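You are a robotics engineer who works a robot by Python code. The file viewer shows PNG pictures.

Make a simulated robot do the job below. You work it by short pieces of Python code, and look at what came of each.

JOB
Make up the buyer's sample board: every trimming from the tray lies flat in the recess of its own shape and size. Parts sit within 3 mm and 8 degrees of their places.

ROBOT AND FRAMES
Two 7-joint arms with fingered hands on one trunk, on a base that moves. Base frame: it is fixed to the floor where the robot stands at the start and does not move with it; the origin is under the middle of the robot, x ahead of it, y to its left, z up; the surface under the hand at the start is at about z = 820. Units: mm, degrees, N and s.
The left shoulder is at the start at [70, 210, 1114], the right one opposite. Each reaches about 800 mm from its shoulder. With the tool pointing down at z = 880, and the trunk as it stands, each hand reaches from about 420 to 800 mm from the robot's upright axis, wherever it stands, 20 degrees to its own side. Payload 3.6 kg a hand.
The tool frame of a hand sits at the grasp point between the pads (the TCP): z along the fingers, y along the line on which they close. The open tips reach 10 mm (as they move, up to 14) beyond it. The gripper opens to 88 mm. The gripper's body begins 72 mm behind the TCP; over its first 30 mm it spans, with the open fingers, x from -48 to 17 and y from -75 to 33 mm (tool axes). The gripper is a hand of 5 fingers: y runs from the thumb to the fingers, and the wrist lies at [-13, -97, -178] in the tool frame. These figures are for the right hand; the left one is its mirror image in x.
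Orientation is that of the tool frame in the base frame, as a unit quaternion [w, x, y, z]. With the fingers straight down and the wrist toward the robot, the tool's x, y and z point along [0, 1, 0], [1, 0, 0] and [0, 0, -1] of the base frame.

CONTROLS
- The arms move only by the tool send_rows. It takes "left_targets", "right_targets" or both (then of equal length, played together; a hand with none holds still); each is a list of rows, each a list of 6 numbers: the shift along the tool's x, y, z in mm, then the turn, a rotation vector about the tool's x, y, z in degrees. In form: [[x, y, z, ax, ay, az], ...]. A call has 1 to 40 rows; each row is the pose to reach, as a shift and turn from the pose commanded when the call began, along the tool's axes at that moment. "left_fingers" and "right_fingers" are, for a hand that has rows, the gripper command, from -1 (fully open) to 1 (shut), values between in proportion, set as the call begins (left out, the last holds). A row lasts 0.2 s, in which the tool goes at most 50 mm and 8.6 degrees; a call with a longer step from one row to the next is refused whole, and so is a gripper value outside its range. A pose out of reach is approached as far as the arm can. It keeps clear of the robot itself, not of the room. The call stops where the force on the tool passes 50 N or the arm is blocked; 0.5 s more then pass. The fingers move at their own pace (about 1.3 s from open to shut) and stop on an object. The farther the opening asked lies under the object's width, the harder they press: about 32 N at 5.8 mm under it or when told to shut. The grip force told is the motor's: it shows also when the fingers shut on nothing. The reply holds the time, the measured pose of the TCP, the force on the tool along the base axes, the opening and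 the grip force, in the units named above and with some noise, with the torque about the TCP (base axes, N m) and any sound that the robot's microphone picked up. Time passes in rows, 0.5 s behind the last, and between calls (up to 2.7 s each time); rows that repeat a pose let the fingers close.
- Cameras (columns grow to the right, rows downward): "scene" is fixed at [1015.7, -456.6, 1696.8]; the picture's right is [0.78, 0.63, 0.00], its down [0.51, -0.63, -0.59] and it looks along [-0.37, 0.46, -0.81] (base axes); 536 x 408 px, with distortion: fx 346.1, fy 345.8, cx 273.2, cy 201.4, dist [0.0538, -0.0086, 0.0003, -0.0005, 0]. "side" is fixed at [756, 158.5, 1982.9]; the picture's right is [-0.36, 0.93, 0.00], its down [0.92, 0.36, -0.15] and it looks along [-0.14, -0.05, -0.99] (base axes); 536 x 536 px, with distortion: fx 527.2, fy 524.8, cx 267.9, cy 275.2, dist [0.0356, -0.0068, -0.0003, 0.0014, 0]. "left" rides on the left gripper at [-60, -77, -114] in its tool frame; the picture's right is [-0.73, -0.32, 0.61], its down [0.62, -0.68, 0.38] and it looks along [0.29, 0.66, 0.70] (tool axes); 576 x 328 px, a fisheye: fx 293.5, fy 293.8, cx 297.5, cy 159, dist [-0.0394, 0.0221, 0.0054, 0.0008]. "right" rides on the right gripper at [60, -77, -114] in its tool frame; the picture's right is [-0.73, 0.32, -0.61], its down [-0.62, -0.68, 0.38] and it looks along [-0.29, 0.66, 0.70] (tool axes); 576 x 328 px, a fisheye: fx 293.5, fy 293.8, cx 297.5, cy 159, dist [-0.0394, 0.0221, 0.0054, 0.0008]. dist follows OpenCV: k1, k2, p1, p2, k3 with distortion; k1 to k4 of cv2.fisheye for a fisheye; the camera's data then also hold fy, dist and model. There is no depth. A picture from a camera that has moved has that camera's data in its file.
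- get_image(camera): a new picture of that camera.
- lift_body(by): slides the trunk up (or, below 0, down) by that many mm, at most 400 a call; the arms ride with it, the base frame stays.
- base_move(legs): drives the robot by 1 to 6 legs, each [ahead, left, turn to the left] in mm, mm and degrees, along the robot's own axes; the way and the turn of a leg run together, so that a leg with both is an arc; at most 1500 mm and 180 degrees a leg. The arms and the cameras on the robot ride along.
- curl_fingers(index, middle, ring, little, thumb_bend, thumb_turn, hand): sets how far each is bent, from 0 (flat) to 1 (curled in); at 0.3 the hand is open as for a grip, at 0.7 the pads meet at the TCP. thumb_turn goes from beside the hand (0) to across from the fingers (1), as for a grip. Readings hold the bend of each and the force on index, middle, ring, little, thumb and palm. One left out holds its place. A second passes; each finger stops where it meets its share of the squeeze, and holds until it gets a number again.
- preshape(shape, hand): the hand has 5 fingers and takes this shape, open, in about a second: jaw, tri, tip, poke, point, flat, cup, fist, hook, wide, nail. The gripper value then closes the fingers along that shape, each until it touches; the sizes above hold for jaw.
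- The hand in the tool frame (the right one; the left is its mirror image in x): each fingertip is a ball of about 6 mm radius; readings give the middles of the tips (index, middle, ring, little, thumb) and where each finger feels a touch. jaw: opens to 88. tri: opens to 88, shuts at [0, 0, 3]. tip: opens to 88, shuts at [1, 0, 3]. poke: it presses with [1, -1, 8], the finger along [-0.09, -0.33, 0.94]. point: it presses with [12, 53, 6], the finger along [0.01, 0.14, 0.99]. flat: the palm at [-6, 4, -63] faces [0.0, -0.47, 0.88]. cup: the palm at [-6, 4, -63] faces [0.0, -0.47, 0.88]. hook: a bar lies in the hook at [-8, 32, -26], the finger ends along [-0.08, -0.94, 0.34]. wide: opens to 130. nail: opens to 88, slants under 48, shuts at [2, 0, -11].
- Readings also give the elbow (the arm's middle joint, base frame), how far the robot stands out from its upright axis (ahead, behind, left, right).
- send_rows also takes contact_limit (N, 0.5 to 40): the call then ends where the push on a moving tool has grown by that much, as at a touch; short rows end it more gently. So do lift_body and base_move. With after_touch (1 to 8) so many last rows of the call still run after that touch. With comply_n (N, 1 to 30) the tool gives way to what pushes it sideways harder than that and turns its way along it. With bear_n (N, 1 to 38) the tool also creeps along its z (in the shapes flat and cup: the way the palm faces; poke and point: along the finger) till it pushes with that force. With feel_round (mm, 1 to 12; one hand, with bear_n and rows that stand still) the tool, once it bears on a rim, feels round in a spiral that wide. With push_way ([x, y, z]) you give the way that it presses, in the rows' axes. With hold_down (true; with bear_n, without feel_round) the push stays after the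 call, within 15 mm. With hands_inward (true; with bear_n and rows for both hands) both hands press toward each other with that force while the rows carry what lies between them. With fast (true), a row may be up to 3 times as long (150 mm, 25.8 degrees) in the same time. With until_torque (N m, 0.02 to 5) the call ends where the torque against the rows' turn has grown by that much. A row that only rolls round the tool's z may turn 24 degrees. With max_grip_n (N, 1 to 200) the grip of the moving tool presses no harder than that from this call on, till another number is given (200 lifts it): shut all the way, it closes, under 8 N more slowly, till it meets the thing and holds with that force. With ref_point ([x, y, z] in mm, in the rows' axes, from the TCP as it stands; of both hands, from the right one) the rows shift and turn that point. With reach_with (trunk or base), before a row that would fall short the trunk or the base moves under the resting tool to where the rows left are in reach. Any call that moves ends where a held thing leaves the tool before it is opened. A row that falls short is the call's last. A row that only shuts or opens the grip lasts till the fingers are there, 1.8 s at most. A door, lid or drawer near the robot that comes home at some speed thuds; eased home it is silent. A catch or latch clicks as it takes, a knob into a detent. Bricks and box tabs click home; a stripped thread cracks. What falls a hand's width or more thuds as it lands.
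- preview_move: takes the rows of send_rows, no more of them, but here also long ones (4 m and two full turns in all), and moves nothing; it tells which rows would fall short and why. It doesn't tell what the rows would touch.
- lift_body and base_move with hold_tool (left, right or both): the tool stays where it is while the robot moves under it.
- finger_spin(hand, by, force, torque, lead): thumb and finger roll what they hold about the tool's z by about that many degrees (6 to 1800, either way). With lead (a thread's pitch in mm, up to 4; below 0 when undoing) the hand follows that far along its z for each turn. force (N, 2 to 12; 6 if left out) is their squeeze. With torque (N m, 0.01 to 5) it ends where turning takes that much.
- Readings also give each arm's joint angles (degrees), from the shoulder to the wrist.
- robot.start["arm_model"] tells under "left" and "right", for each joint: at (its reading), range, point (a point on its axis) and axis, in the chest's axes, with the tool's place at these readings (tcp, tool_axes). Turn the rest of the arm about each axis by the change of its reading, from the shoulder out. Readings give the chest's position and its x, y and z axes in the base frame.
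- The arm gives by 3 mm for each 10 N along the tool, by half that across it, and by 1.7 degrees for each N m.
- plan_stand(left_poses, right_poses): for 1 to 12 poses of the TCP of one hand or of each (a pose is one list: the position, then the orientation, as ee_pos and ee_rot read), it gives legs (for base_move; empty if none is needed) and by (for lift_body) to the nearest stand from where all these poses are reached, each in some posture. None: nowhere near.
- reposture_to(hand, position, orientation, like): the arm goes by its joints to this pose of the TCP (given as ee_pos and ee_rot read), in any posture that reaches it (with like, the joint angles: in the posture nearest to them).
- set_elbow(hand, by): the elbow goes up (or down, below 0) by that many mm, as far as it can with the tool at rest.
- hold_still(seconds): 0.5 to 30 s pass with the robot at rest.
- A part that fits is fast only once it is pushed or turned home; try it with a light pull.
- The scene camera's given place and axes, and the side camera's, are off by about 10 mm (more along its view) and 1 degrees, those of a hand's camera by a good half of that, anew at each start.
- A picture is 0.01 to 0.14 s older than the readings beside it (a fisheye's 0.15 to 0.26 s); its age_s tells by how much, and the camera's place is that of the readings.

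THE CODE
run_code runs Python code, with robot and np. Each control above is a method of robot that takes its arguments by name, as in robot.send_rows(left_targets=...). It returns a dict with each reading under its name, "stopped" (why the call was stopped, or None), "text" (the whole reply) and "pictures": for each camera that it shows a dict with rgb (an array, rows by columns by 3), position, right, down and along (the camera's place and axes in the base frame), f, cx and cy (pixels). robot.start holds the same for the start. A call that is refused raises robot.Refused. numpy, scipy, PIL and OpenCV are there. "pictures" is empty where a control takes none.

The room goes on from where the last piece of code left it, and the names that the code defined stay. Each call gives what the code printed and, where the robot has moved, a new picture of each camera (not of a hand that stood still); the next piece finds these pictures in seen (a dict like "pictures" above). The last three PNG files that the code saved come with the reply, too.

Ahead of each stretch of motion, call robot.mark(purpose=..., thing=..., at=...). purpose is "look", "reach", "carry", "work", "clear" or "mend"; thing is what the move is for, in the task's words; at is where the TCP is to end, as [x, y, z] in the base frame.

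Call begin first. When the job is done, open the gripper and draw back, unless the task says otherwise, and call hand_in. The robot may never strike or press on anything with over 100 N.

Request:
begin()

```text
The code runs in /workdir/runs/start0.
time_s: 0.0
left_ee_pos: [506.3, 238.6, 1074.4]
left_ee_rot: [-0.001, 0.707, 0.707, 0.0]
left_contact_force: [-0.3, 0.9, 0.1]
left_moment: [0.0, -0.04, 0.0]
left_grip_width: 87.8
left_grip_force: 0.2
left_shape: jaw
left_bend: [0.3, 0.3, 0.3, 0.3, 0.3, 0.97]
left_finger forces: [0.0, 0.0, 0.1, 0.0, 0.0, 0.0]
left_fingertips: [[-5.6, 49.0, 1.7], [8.7, 50.6, 2.1], [23.4, 50.2, 0.1], [36.2, 48.5, -15.9], [0.1, -49.4, 0.7]]
left_joint angles: [-22.1, 133.4, 31.4, 115.9, 96.0, -50.3, 56.3]
left_elbow: [175.7, 423.0, 1310.9]
right_ee_pos: [537.0, -182.3, 1109.0]
right_ee_rot: [0.0, 0.707, 0.707, 0.0]
right_contact_force: [0.7, 0.3, 1.2]
right_moment: [0.04, -0.03, 0.02]
right_grip_width: 87.8
right_grip_force: 0.2
right_shape: jaw
right_bend: [0.3, 0.3, 0.3, 0.3, 0.3, 0.97]
right_finger forces: [0.0, 0.0, 0.0, 0.0, 0.1, 0.1]
right_fingertips: [[5.6, 49.5, 1.4], [-9.0, 49.9, 3.7], [-22.9, 50.2, 0.2], [-36.9, 47.8, -15.7], [0.3, -50.4, 0.3]]
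right_joint angles: [119.1, 48.9, -95.0, 105.7, -98.1, 80.9, -122.3]
right_elbow: [266.9, -421.8, 1220.3]
trunk travel left (down, up): [-650.0, 290.0]
robot x, y, heading: [-1.2, -0.0, 0.1]
stands out: [602.0, 267.0, 501.0, 489.0]
chest position: [2.9, -0.1, 1115.0]
chest axes: [[1.0, 0.0, -0.0026], [0.0, 1.0, -0.0001], [0.0026, 0.0001, 1.0]]
at 0 s; pictures: scene, right, left, side
```

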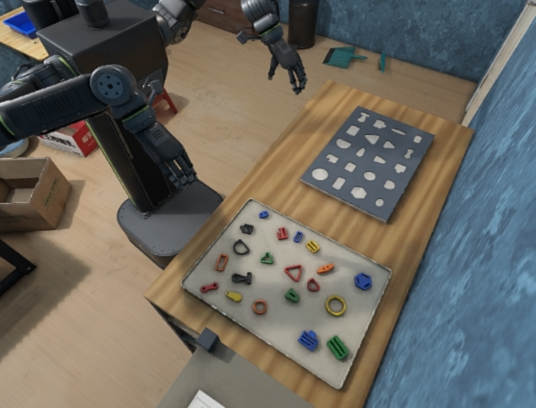

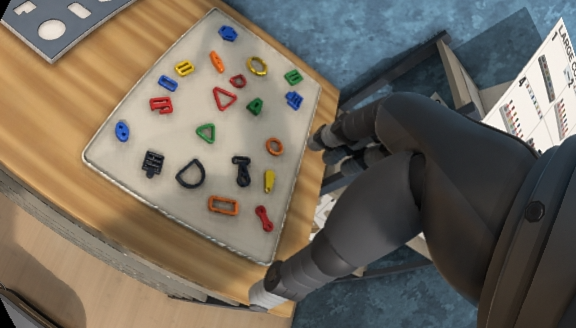

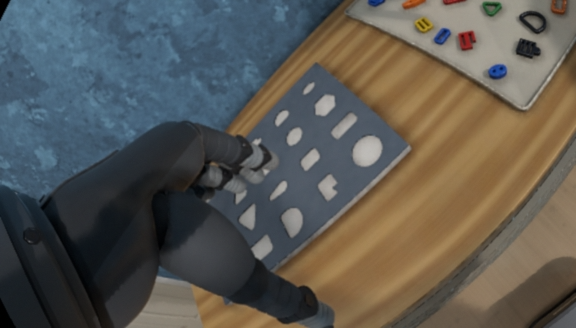

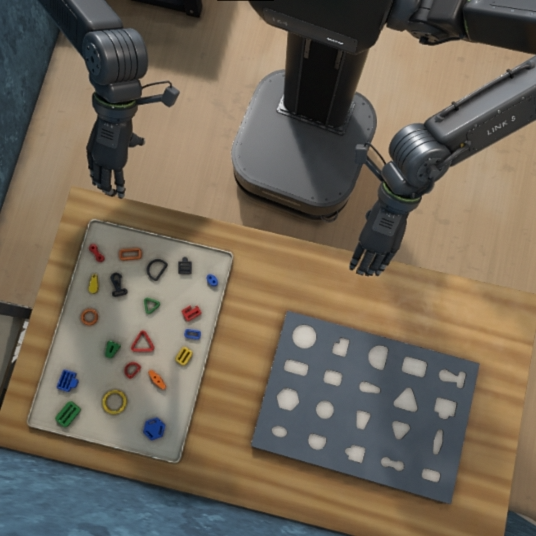

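```python
import numpy as np, cv2, os, json
from PIL import Image
print(os.getcwd())
print(robot.start.keys())
for k,v in robot.start['pictures'].items():
    print(k,{a:(b if a!='rgb' else b.shape) for a,b in v.items()})
print(json.dumps(robot.start['arm_model'],default=str))
P0=robot.start['pictures']
def up(im,box,s,name):
    x0,y0,x1,y1=box
    c=im[y0:y1,x0:x1]
    c=cv2.resize(c,None,fx=s,fy=s,interpolation=cv2.INTER_CUBIC)
    Image.fromarray(c).save(name)
up(P0['side']['rgb'],(20,210,245,470),4.5,'a.png')
up(P0['side']['rgb'],(245,300,490,510),4.5,'b.png')
up(P0['right']['rgb'],(70,0,340,280),4,'c.png')
```

```text
/workdir/runs/start0
dict_keys(['stopped', 'text', 'time_s', 'left_ee_pos', 'left_ee_rot', 'left_contact_force', 'left_moment', 'left_grip_width', 'left_grip_force', 'left_shape', 'left_bend', 'left_finger forces', 'left_fingertips', 'left_joint angles', 'left_elbow', 'right_ee_pos', 'right_ee_rot', 'right_contact_force', 'right_moment', 'right_grip_width', 'right_grip_force', 'right_shape', 'right_bend', 'right_finger forces', 'right_fingertips', 'right_joint angles', 'right_elbow', 'trunk travel left (down, up)', 'robot x, y, heading', 'stands out', 'chest position', 'chest axes', 'pictures', 'arm_model'])
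scene {'position': array([1015.7, -456.6, 1696.8]), 'right': array([0.776 , 0.6307, 0.    ]), 'down': array([ 0.5107, -0.6283, -0.5868]), 'along': array([-0.3701,  0.4554, -0.8097]), 'f': 346.1, 'cx': 273.2, 'cy': 201.4, 'fy': 345.8, 'dist': array([ 0.0538, -0.0086,  0.0003, -0.0005,  0.    ]), 'model': 'radial', 'age_s': 0.027, 'rgb': (408, 536, 3)}
right {'position': array([ 460.9, -123.4, 1223.1]), 'right': array([ 0.3254, -0.7248,  0.6073]), 'down': array([-0.6815, -0.6249, -0.3807]), 'along': array([ 0.6555, -0.29  , -0.6973]), 'f': 293.5, 'cx': 297.5, 'cy': 159.0, 'fy': 293.8, 'dist': array([-0.0394,  0.0221,  0.0054,  0.0008]), 'model': 'fisheye', 'age_s': 0.179, 'rgb': (328, 576, 3)}
left {'position': array([ 429.4,  178.6, 1187.6]), 'right': array([-0.3227, -0.7256, -0.6077]), 'down': array([-0.6814,  0.6237, -0.3829]), 'along': array([ 0.6569,  0.2906, -0.6958]), 'f': 293.5, 'cx': 297.5, 'cy': 159.0, 'fy': 293.8, 'dist': array([-0.0394,  0.0221,  0.0054,  0.0008]), 'model': 'fisheye', 'age_s': 0.228, 'rgb': (328, 576, 3)}
side {'position': array([ 756. ,  158.5, 1982.9]), 'right': array([-0.3601,  0.9329,  0.    ]), 'down': array([ 0.9229,  0.3562, -0.146 ]), 'along': array([-0.1362, -0.0526, -0.9893]), 'f': 527.2, 'cx': 267.9, 'cy': 275.2, 'fy': 524.8, 'dist': array([ 0.0356, -0.0068, -0.0003,  0.0014,  0.    ]), 'model': 'radial', 'age_s': 0.036, 'rgb': (536, 536, 3)}
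{"left": {"at": [-22.13, 133.41, 31.4, 115.95, 95.96, -50.28, 56.29], "range": [[-66.0, 170.0], [-23.0, 147.0], [-147.0, 147.0], [2.0, 144.0], [-164.0, 164.0], [-81.0, 81.0], [-172.0, 172.0]], "point": [[67.1, 142.2, 0.3], [67.1, 210.2, 0.3], [90.8, 277.0, 59.0], [173.2, 422.6, 196.8], [259.5, 377.4, 190.5], [403.4, 250.7, 140.9], [436.7, 250.7, 97.1]], "axis": [[0.0, -1.0, -0.0001], [0.9273, 0.0, -0.3743], [-0.2572, -0.7264, -0.6373], [0.2511, 0.5866, -0.77], [-0.7265, 0.6398, 0.2505], [-0.6622, -0.5547, -0.5038], [-0.6053, -0.0003, 0.796]], "slides": [false, false, false, false, false, false, false], "tcp": [501.1, 238.2, -36.5], "tool_axes": [[0.0001, 1.0, 0.0004], [1.0, -0.0001, 0.0044], [0.0044, 0.0004, -1.0]]}, "right": {"at": [119.11, 48.92, -94.96, 105.74, -98.06, 80.92, -122.25], "range": [[-66.0, 170.0], [-23.0, 147.0], [-147.0, 147.0], [2.0, 144.0], [-164.0, 164.0], [-81.0, 81.0], [-172.0, 172.0]], "point": [[67.1, -142.5, 0.3], [67.1, -210.4, 0.3], [119.9, -279.8, 29.8], [263.3, -422.6, 107.3], [332.9, -360.8, 136.6], [435.1, -195.5, 175.0], [468.3, -195.5, 131.2]], "axis": [[0.0, -1.0, -0.0001], [0.4888, 0.0001, -0.8724], [0.5732, -0.7539, 0.3211], [-0.4301, 0.0567, 0.901], [0.5157, 0.8346, 0.1936], [-0.6734, 0.5346, -0.5107], [0.6045, 0.0004, -0.7966]], "slides": [false, false, false, false, false, false, false], "tcp": [532.5, -182.8, -2.5], "tool_axes": [[0.0006, 1.0, 0.001], [1.0, -0.0006, 0.0033], [0.0033, 0.001, -1.0]]}}
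at 0 s; pictures: a.png, b.png, c.png
```

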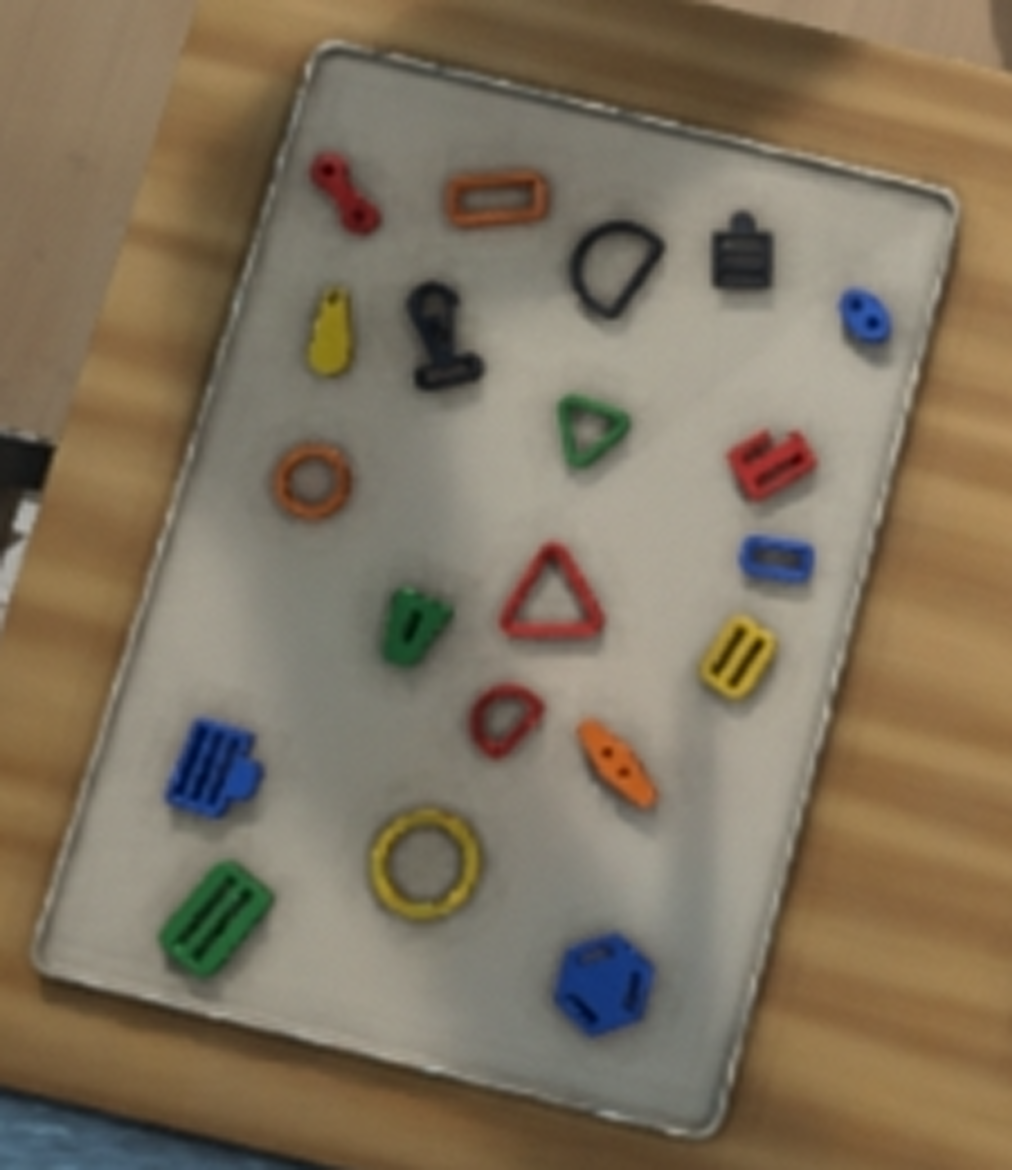

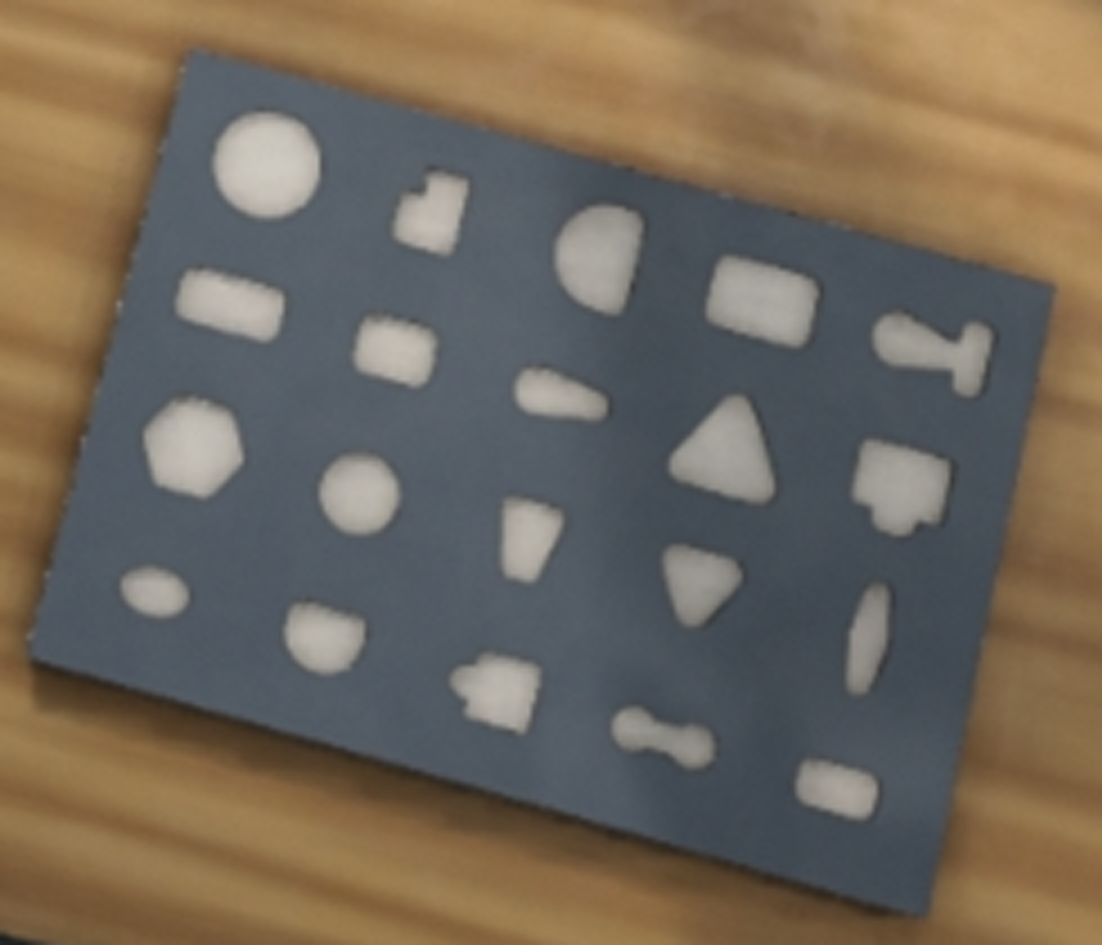

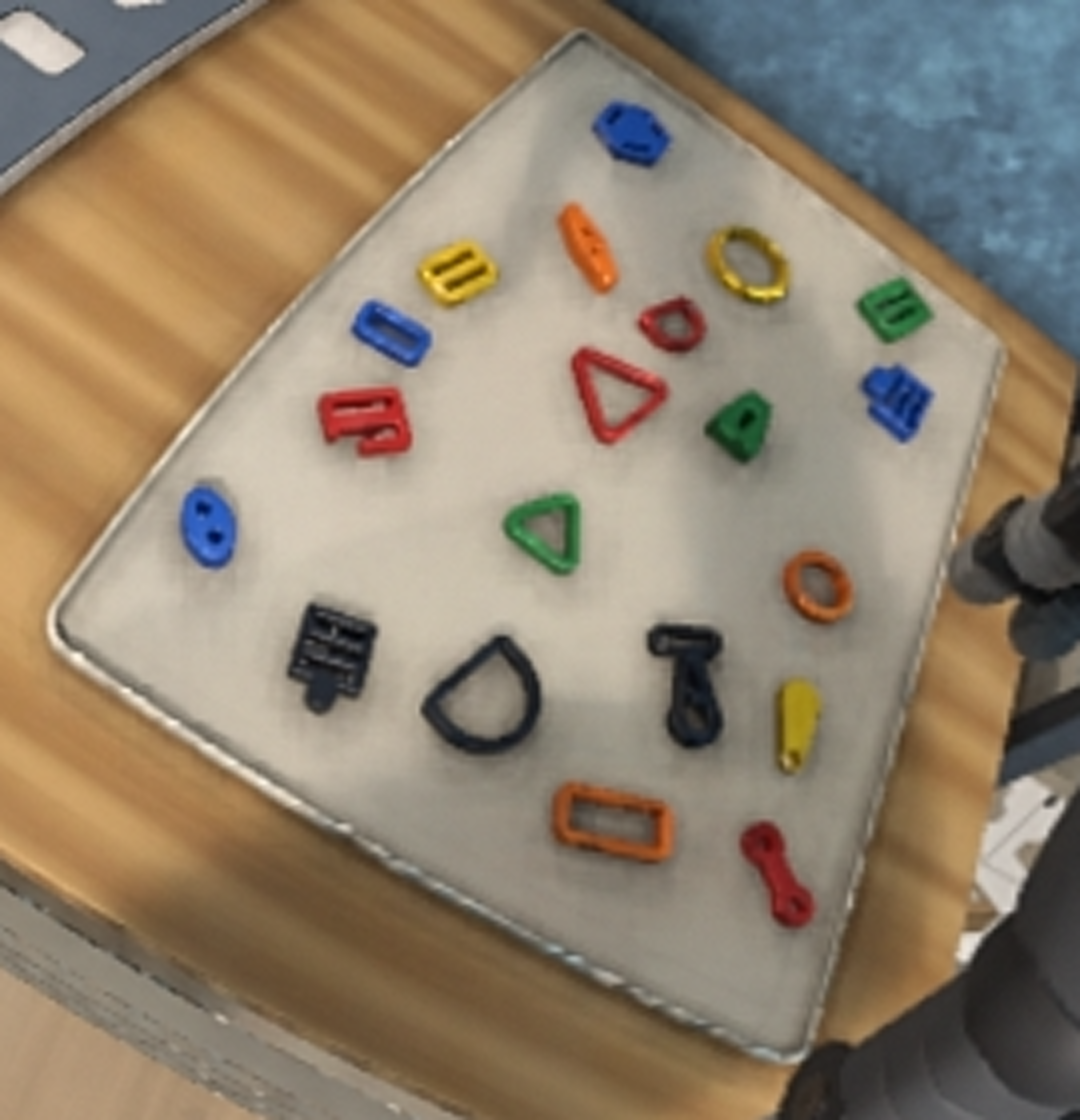

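```python
import time
def grab(cam,n=6):
    ims=[];last=None
    for i in range(n):
        r=robot.get_image(camera=cam)
        p=r['pictures'][cam]; ims.append(p['rgb'].astype(np.float32)); last=p
    q=dict(last); q['rgb']=np.mean(ims,0); q['std']=np.std(ims,0).mean()
    q['r']={k:v for k,v in r.items() if k not in('pictures',)}
    return q
t=time.time()
A0={c:grab(c,10) for c in ['side','scene','left','right']}
print(time.time()-t)
for c in A0: print(c,A0[c]['std'],A0[c]['position'],A0[c]['along'])
print(A0['right']['r'])
def u8(im): return np.clip(im,0,255).astype(np.uint8)
up(u8(A0['scene']['rgb']),(170,190,400,400),5,'a.png')
up(u8(A0['scene']['rgb']),(290,95,445,230),7,'b.png')
up(u8(A0['left']['rgb']),(200,50,430,310),4,'c.png')
```

```text
28.14068031311035
side 0.706334 [ 756.   158.5 1982.9] [-0.1362 -0.0526 -0.9893]
scene 0.7068905 [1015.7 -456.6 1696.8] [-0.3701  0.4554 -0.8097]
left 4.578192 [ 429.4  178.6 1187.6] [ 0.6569  0.2906 -0.6958]
right 2.5414202 [ 460.9 -123.4 1223.1] [ 0.6555 -0.29   -0.6973]
{'stopped': None, 'text': 'taken', 'taken': ''}
at 0 s; pictures: a.png, b.png, c.png
```

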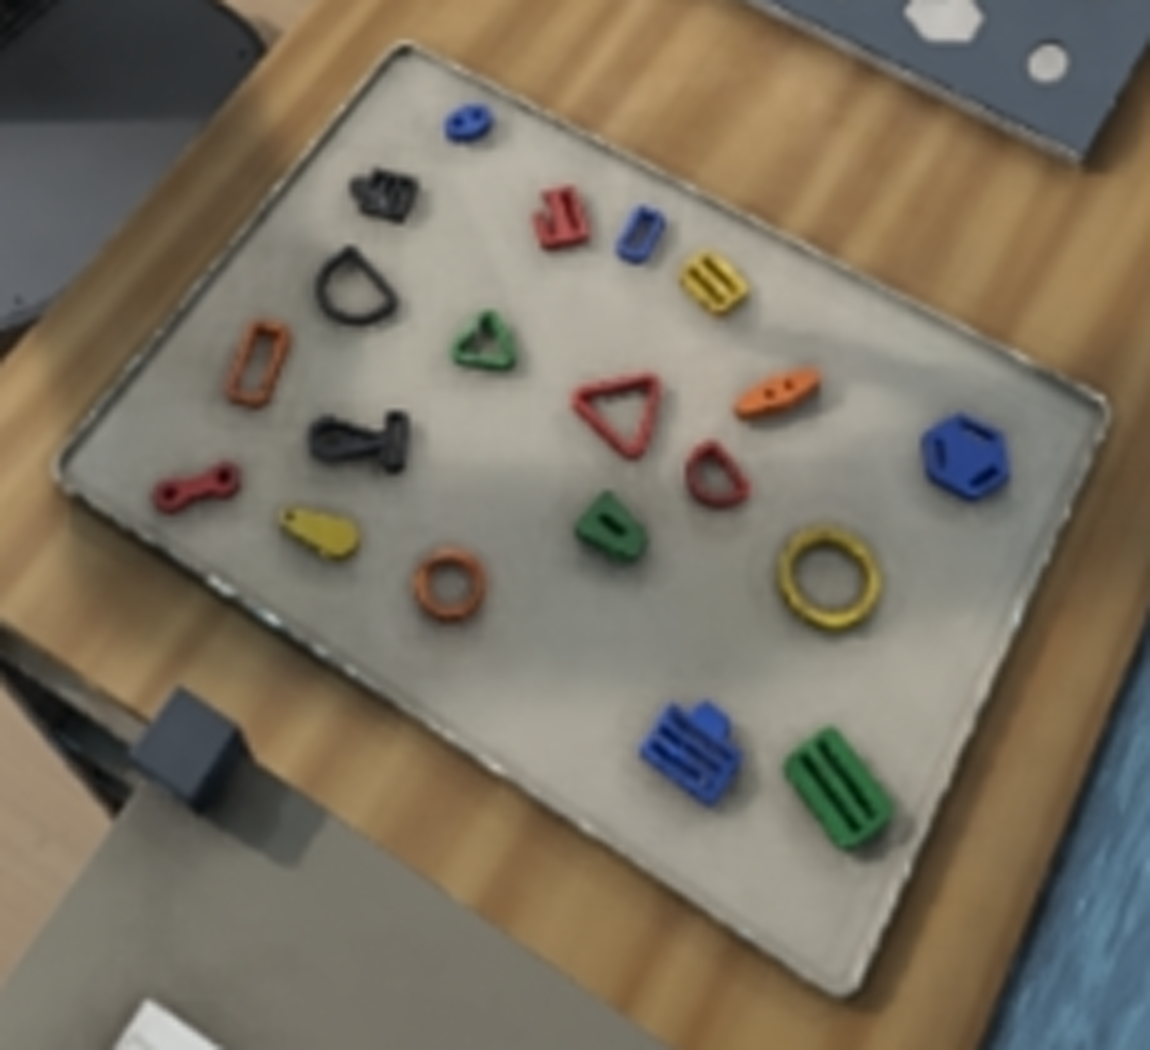

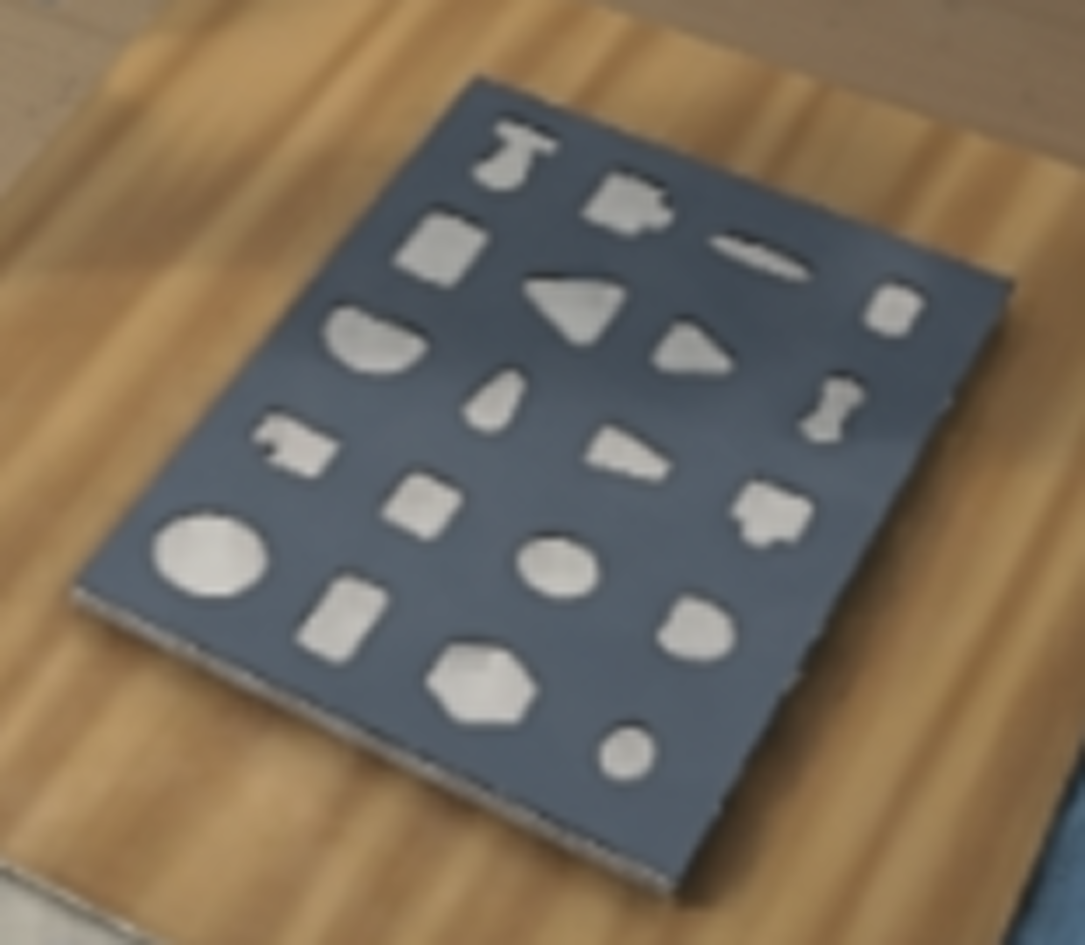

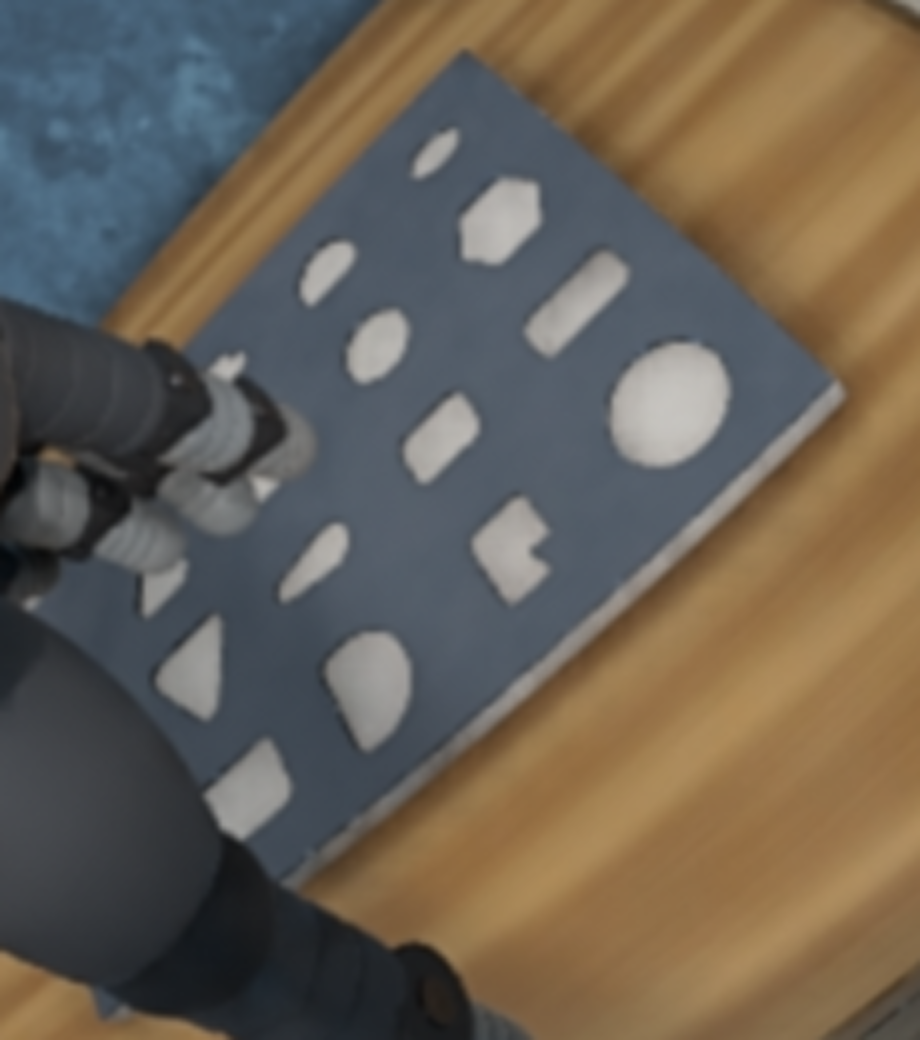

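```python
lib = r'''
import numpy as np, cv2
from PIL import Image
from scipy.spatial.transform import Rotation as Rot
from scipy.optimize import least_squares
def u8(im): return np.clip(im,0,255).astype(np.uint8)
def orth(M):
    U,S,Vt=np.linalg.svd(M); return U@Vt
def q2R(q): return Rot.from_quat([q[1],q[2],q[3],q[0]]).as_matrix()
def R2q(R):
    q=Rot.from_matrix(R).as_quat(); return [q[3],q[0],q[1],q[2]]
def rv(v): return Rot.from_rotvec(np.radians(v)).as_matrix()
class Cam:
    def __init__(s,p,d=None):
        s.p=np.array(p['position'],float); s.R=orth(np.array([p['right'],p['down'],p['along']],float).T)
        s.f=p['f']; s.fy=p['fy']; s.cx=p['cx']; s.cy=p['cy']; s.k=np.array(p['dist']); s.model=p['model']; s.im=p.get('rgb')
        if d is not None:
            s.p=s.p+s.R@np.array(d[:3]); s.R=s.R@rv(d[3:6])
    def proj(s,X):
        X=np.asarray(X,float); Y=(X-s.p)@s.R; k=s.k
        if s.model=='fisheye':
            r=np.hypot(Y[...,0],Y[...,1])+1e-12; th=np.arctan2(r,Y[...,2]); t2=th*th
            td=th*(1+t2*(k[0]+t2*(k[1]+t2*(k[2]+t2*k[3]))))
            x=Y[...,0]/r*td; y=Y[...,1]/r*td
        else:
            a=Y[...,0]/Y[...,2]; b=Y[...,1]/Y[...,2]; r2=a*a+b*b
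            g=1+r2*(k[0]+r2*(k[1]+r2*k[4]))
            x=a*g+2*k[2]*a*b+k[3]*(r2+2*a*a); y=b*g+k[2]*(r2+2*b*b)+2*k[3]*a*b
        return np.stack([s.f*x+s.cx,s.fy*y+s.cy],-1)
    def ray(s,uv):
        uv=np.asarray(uv,float); x=(uv[...,0]-s.cx)/s.f; y=(uv[...,1]-s.cy)/s.fy; k=s.k
        if s.model=='fisheye':
            td=np.hypot(x,y)+1e-12; th=td.copy()
            for i in range(20):
                t2=th*th; th=td/(1+t2*(k[0]+t2*(k[1]+t2*(k[2]+t2*k[3]))))
            d=np.stack([x/td*np.sin(th),y/td*np.sin(th),np.cos(th)],-1)
        else:
            a=x.copy(); b=y.copy()
            for i in range(20):
                r2=a*a+b*b; g=1+r2*(k[0]+r2*(k[1]+r2*k[4]))
                a,b=(x-2*k[2]*a*b-k[3]*(r2+2*a*a))/g,(y-k[2]*(r2+2*b*b)-2*k[3]*a*b)/g
            d=np.stack([a,b,np.ones_like(a)],-1); d/=np.linalg.norm(d,axis=-1,keepdims=True)
        return d@s.R.T
    def hit(s,uv,z):
        d=s.ray(uv); t=(z-s.p[2])/d[...,2]; return s.p+d*t[...,None]
    def ortho(s,box,z,sc,im=None):
        # picture: up = +x, left = +y ; box=(x0,x1,y0,y1)
        x0,x1,y0,y1=box
        xs=x1-(np.arange(int(round((x1-x0)*sc)))+.5)/sc; ys=y1-(np.arange(int(round((y1-y0)*sc)))+.5)/sc
        X=np.stack([*np.meshgrid(xs,ys,indexing='ij'),np.full((len(xs),len(ys)),z)],-1)
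        uv=s.proj(X).astype(np.float32)
        return cv2.remap((s.im if im is None else im).astype(np.float32),uv[...,0],uv[...,1],cv2.INTER_CUBIC)
def grid(im,box,sc,step=50,col=(255,255,0)):
    im=u8(im).copy(); x0,x1,y0,y1=box
    for x in np.arange(np.ceil(x0/step)*step,x1,step):
        r=int((x1-x)*sc); cv2.line(im,(0,r),(8,r),col,1); cv2.putText(im,str(int(x)),(10,r+4),0,0.4,col,1)
    for y in np.arange(np.ceil(y0/step)*step,y1,step):
        c=int((y1-y)*sc); cv2.line(im,(c,0),(c,8),col,1); cv2.putText(im,str(int(y)),(c-12,20),0,0.4,col,1)
    return im
def save(im,name): Image.fromarray(u8(im)).save(name)
'''
open('lib.py','w').write(lib); exec(lib)
C0={c:Cam(A0[c]) for c in A0}
box=(400,1080,-480,650)
save(grid(C0['side'].ortho(box,822,1.2),box,1.2),'a.png')
save(grid(C0['scene'].ortho(box,822,1.2),box,1.2),'b.png')
save(grid(C0['right'].ortho(box,822,1.2),box,1.2),'c.png')
```

```text
at 0 s; pictures: a.png, b.png, c.png
```

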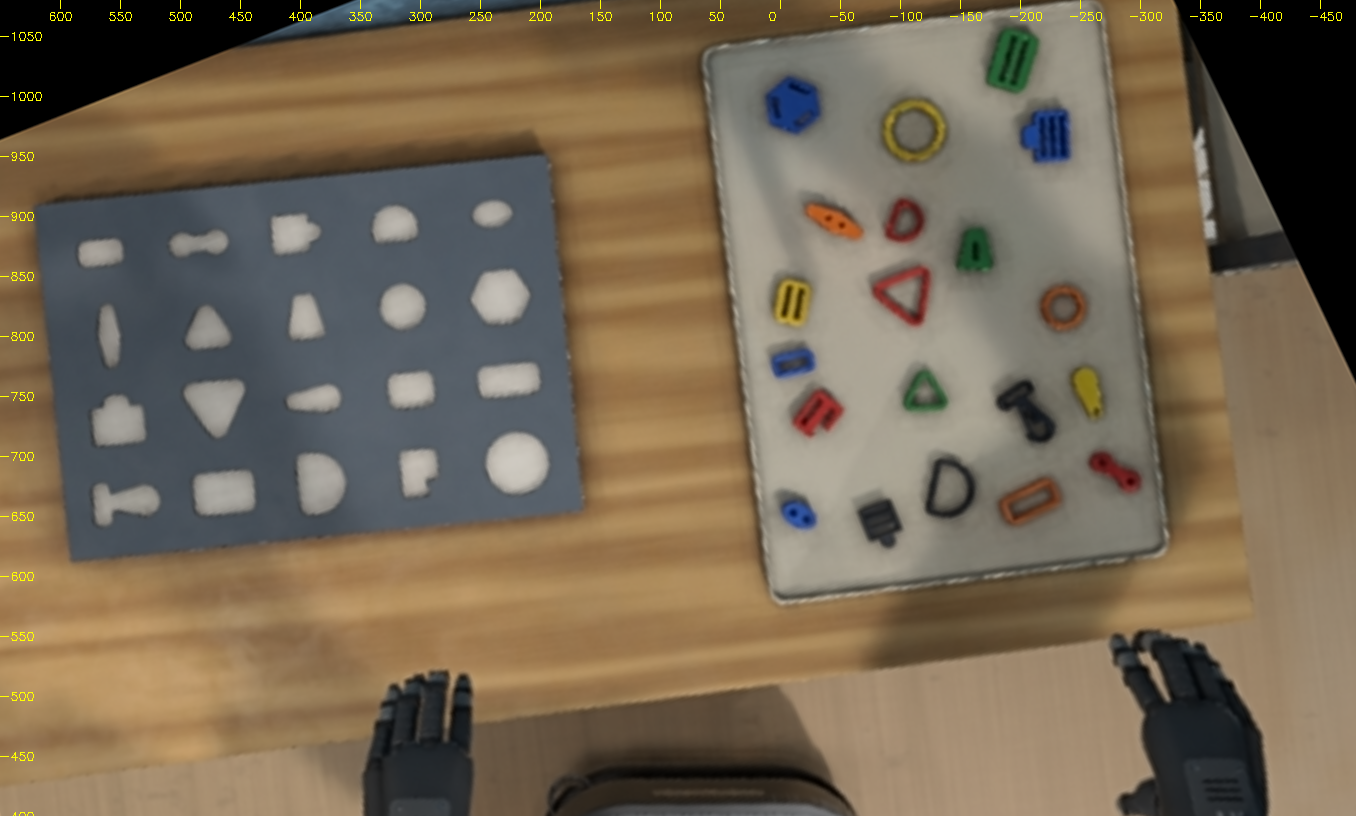

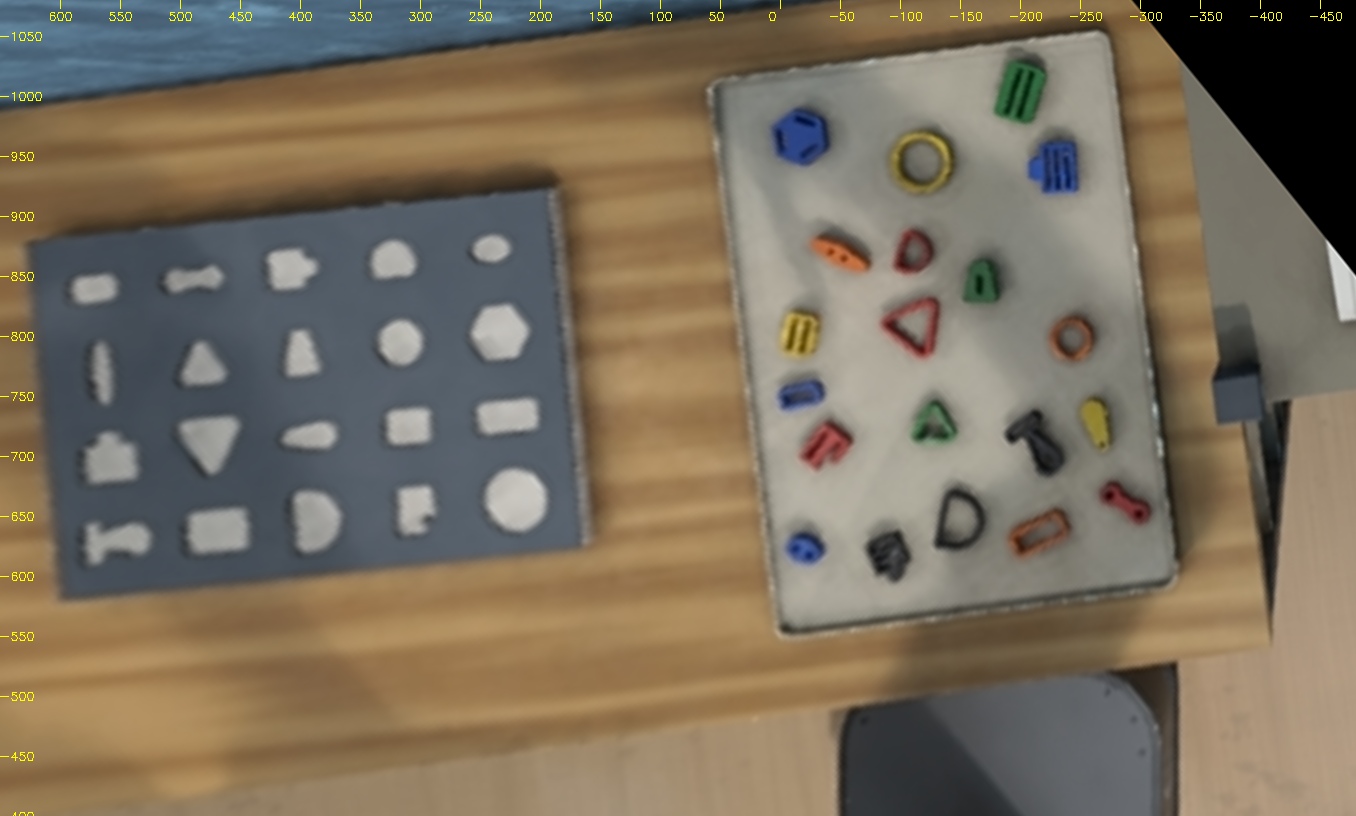

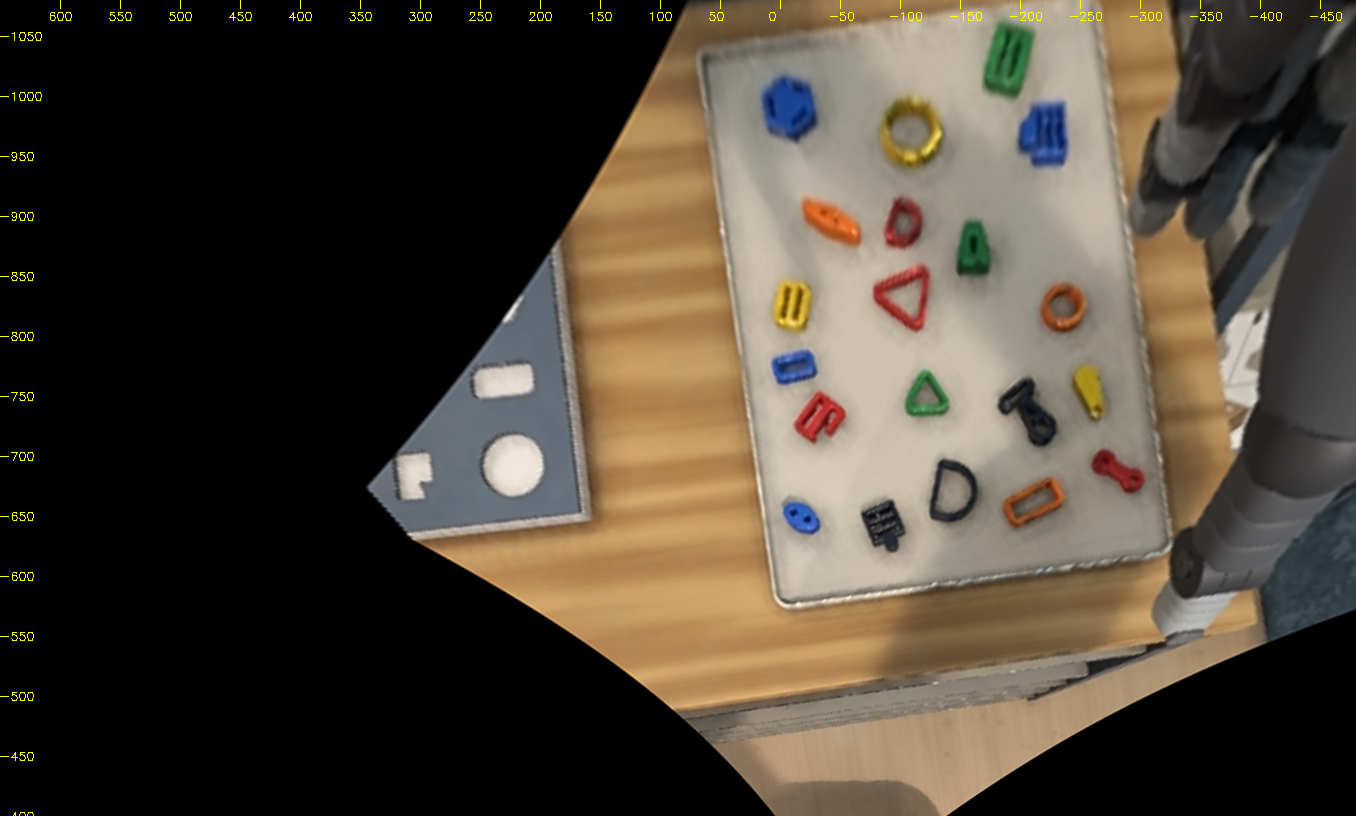

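```python
def gam(im,g=0.7): return u8(255*(np.clip(im,0,255)/255)**g)
up(gam(A0['scene']['rgb']),(90,140,290,408),4,'a.png')
up(gam(A0['right']['rgb']),(0,0,576,328),2.4,'b.png')
up(gam(A0['side']['rgb']),(0,0,536,536),2.2,'c.png')
```

```text
at 0 s; pictures: a.png, b.png, c.png
```

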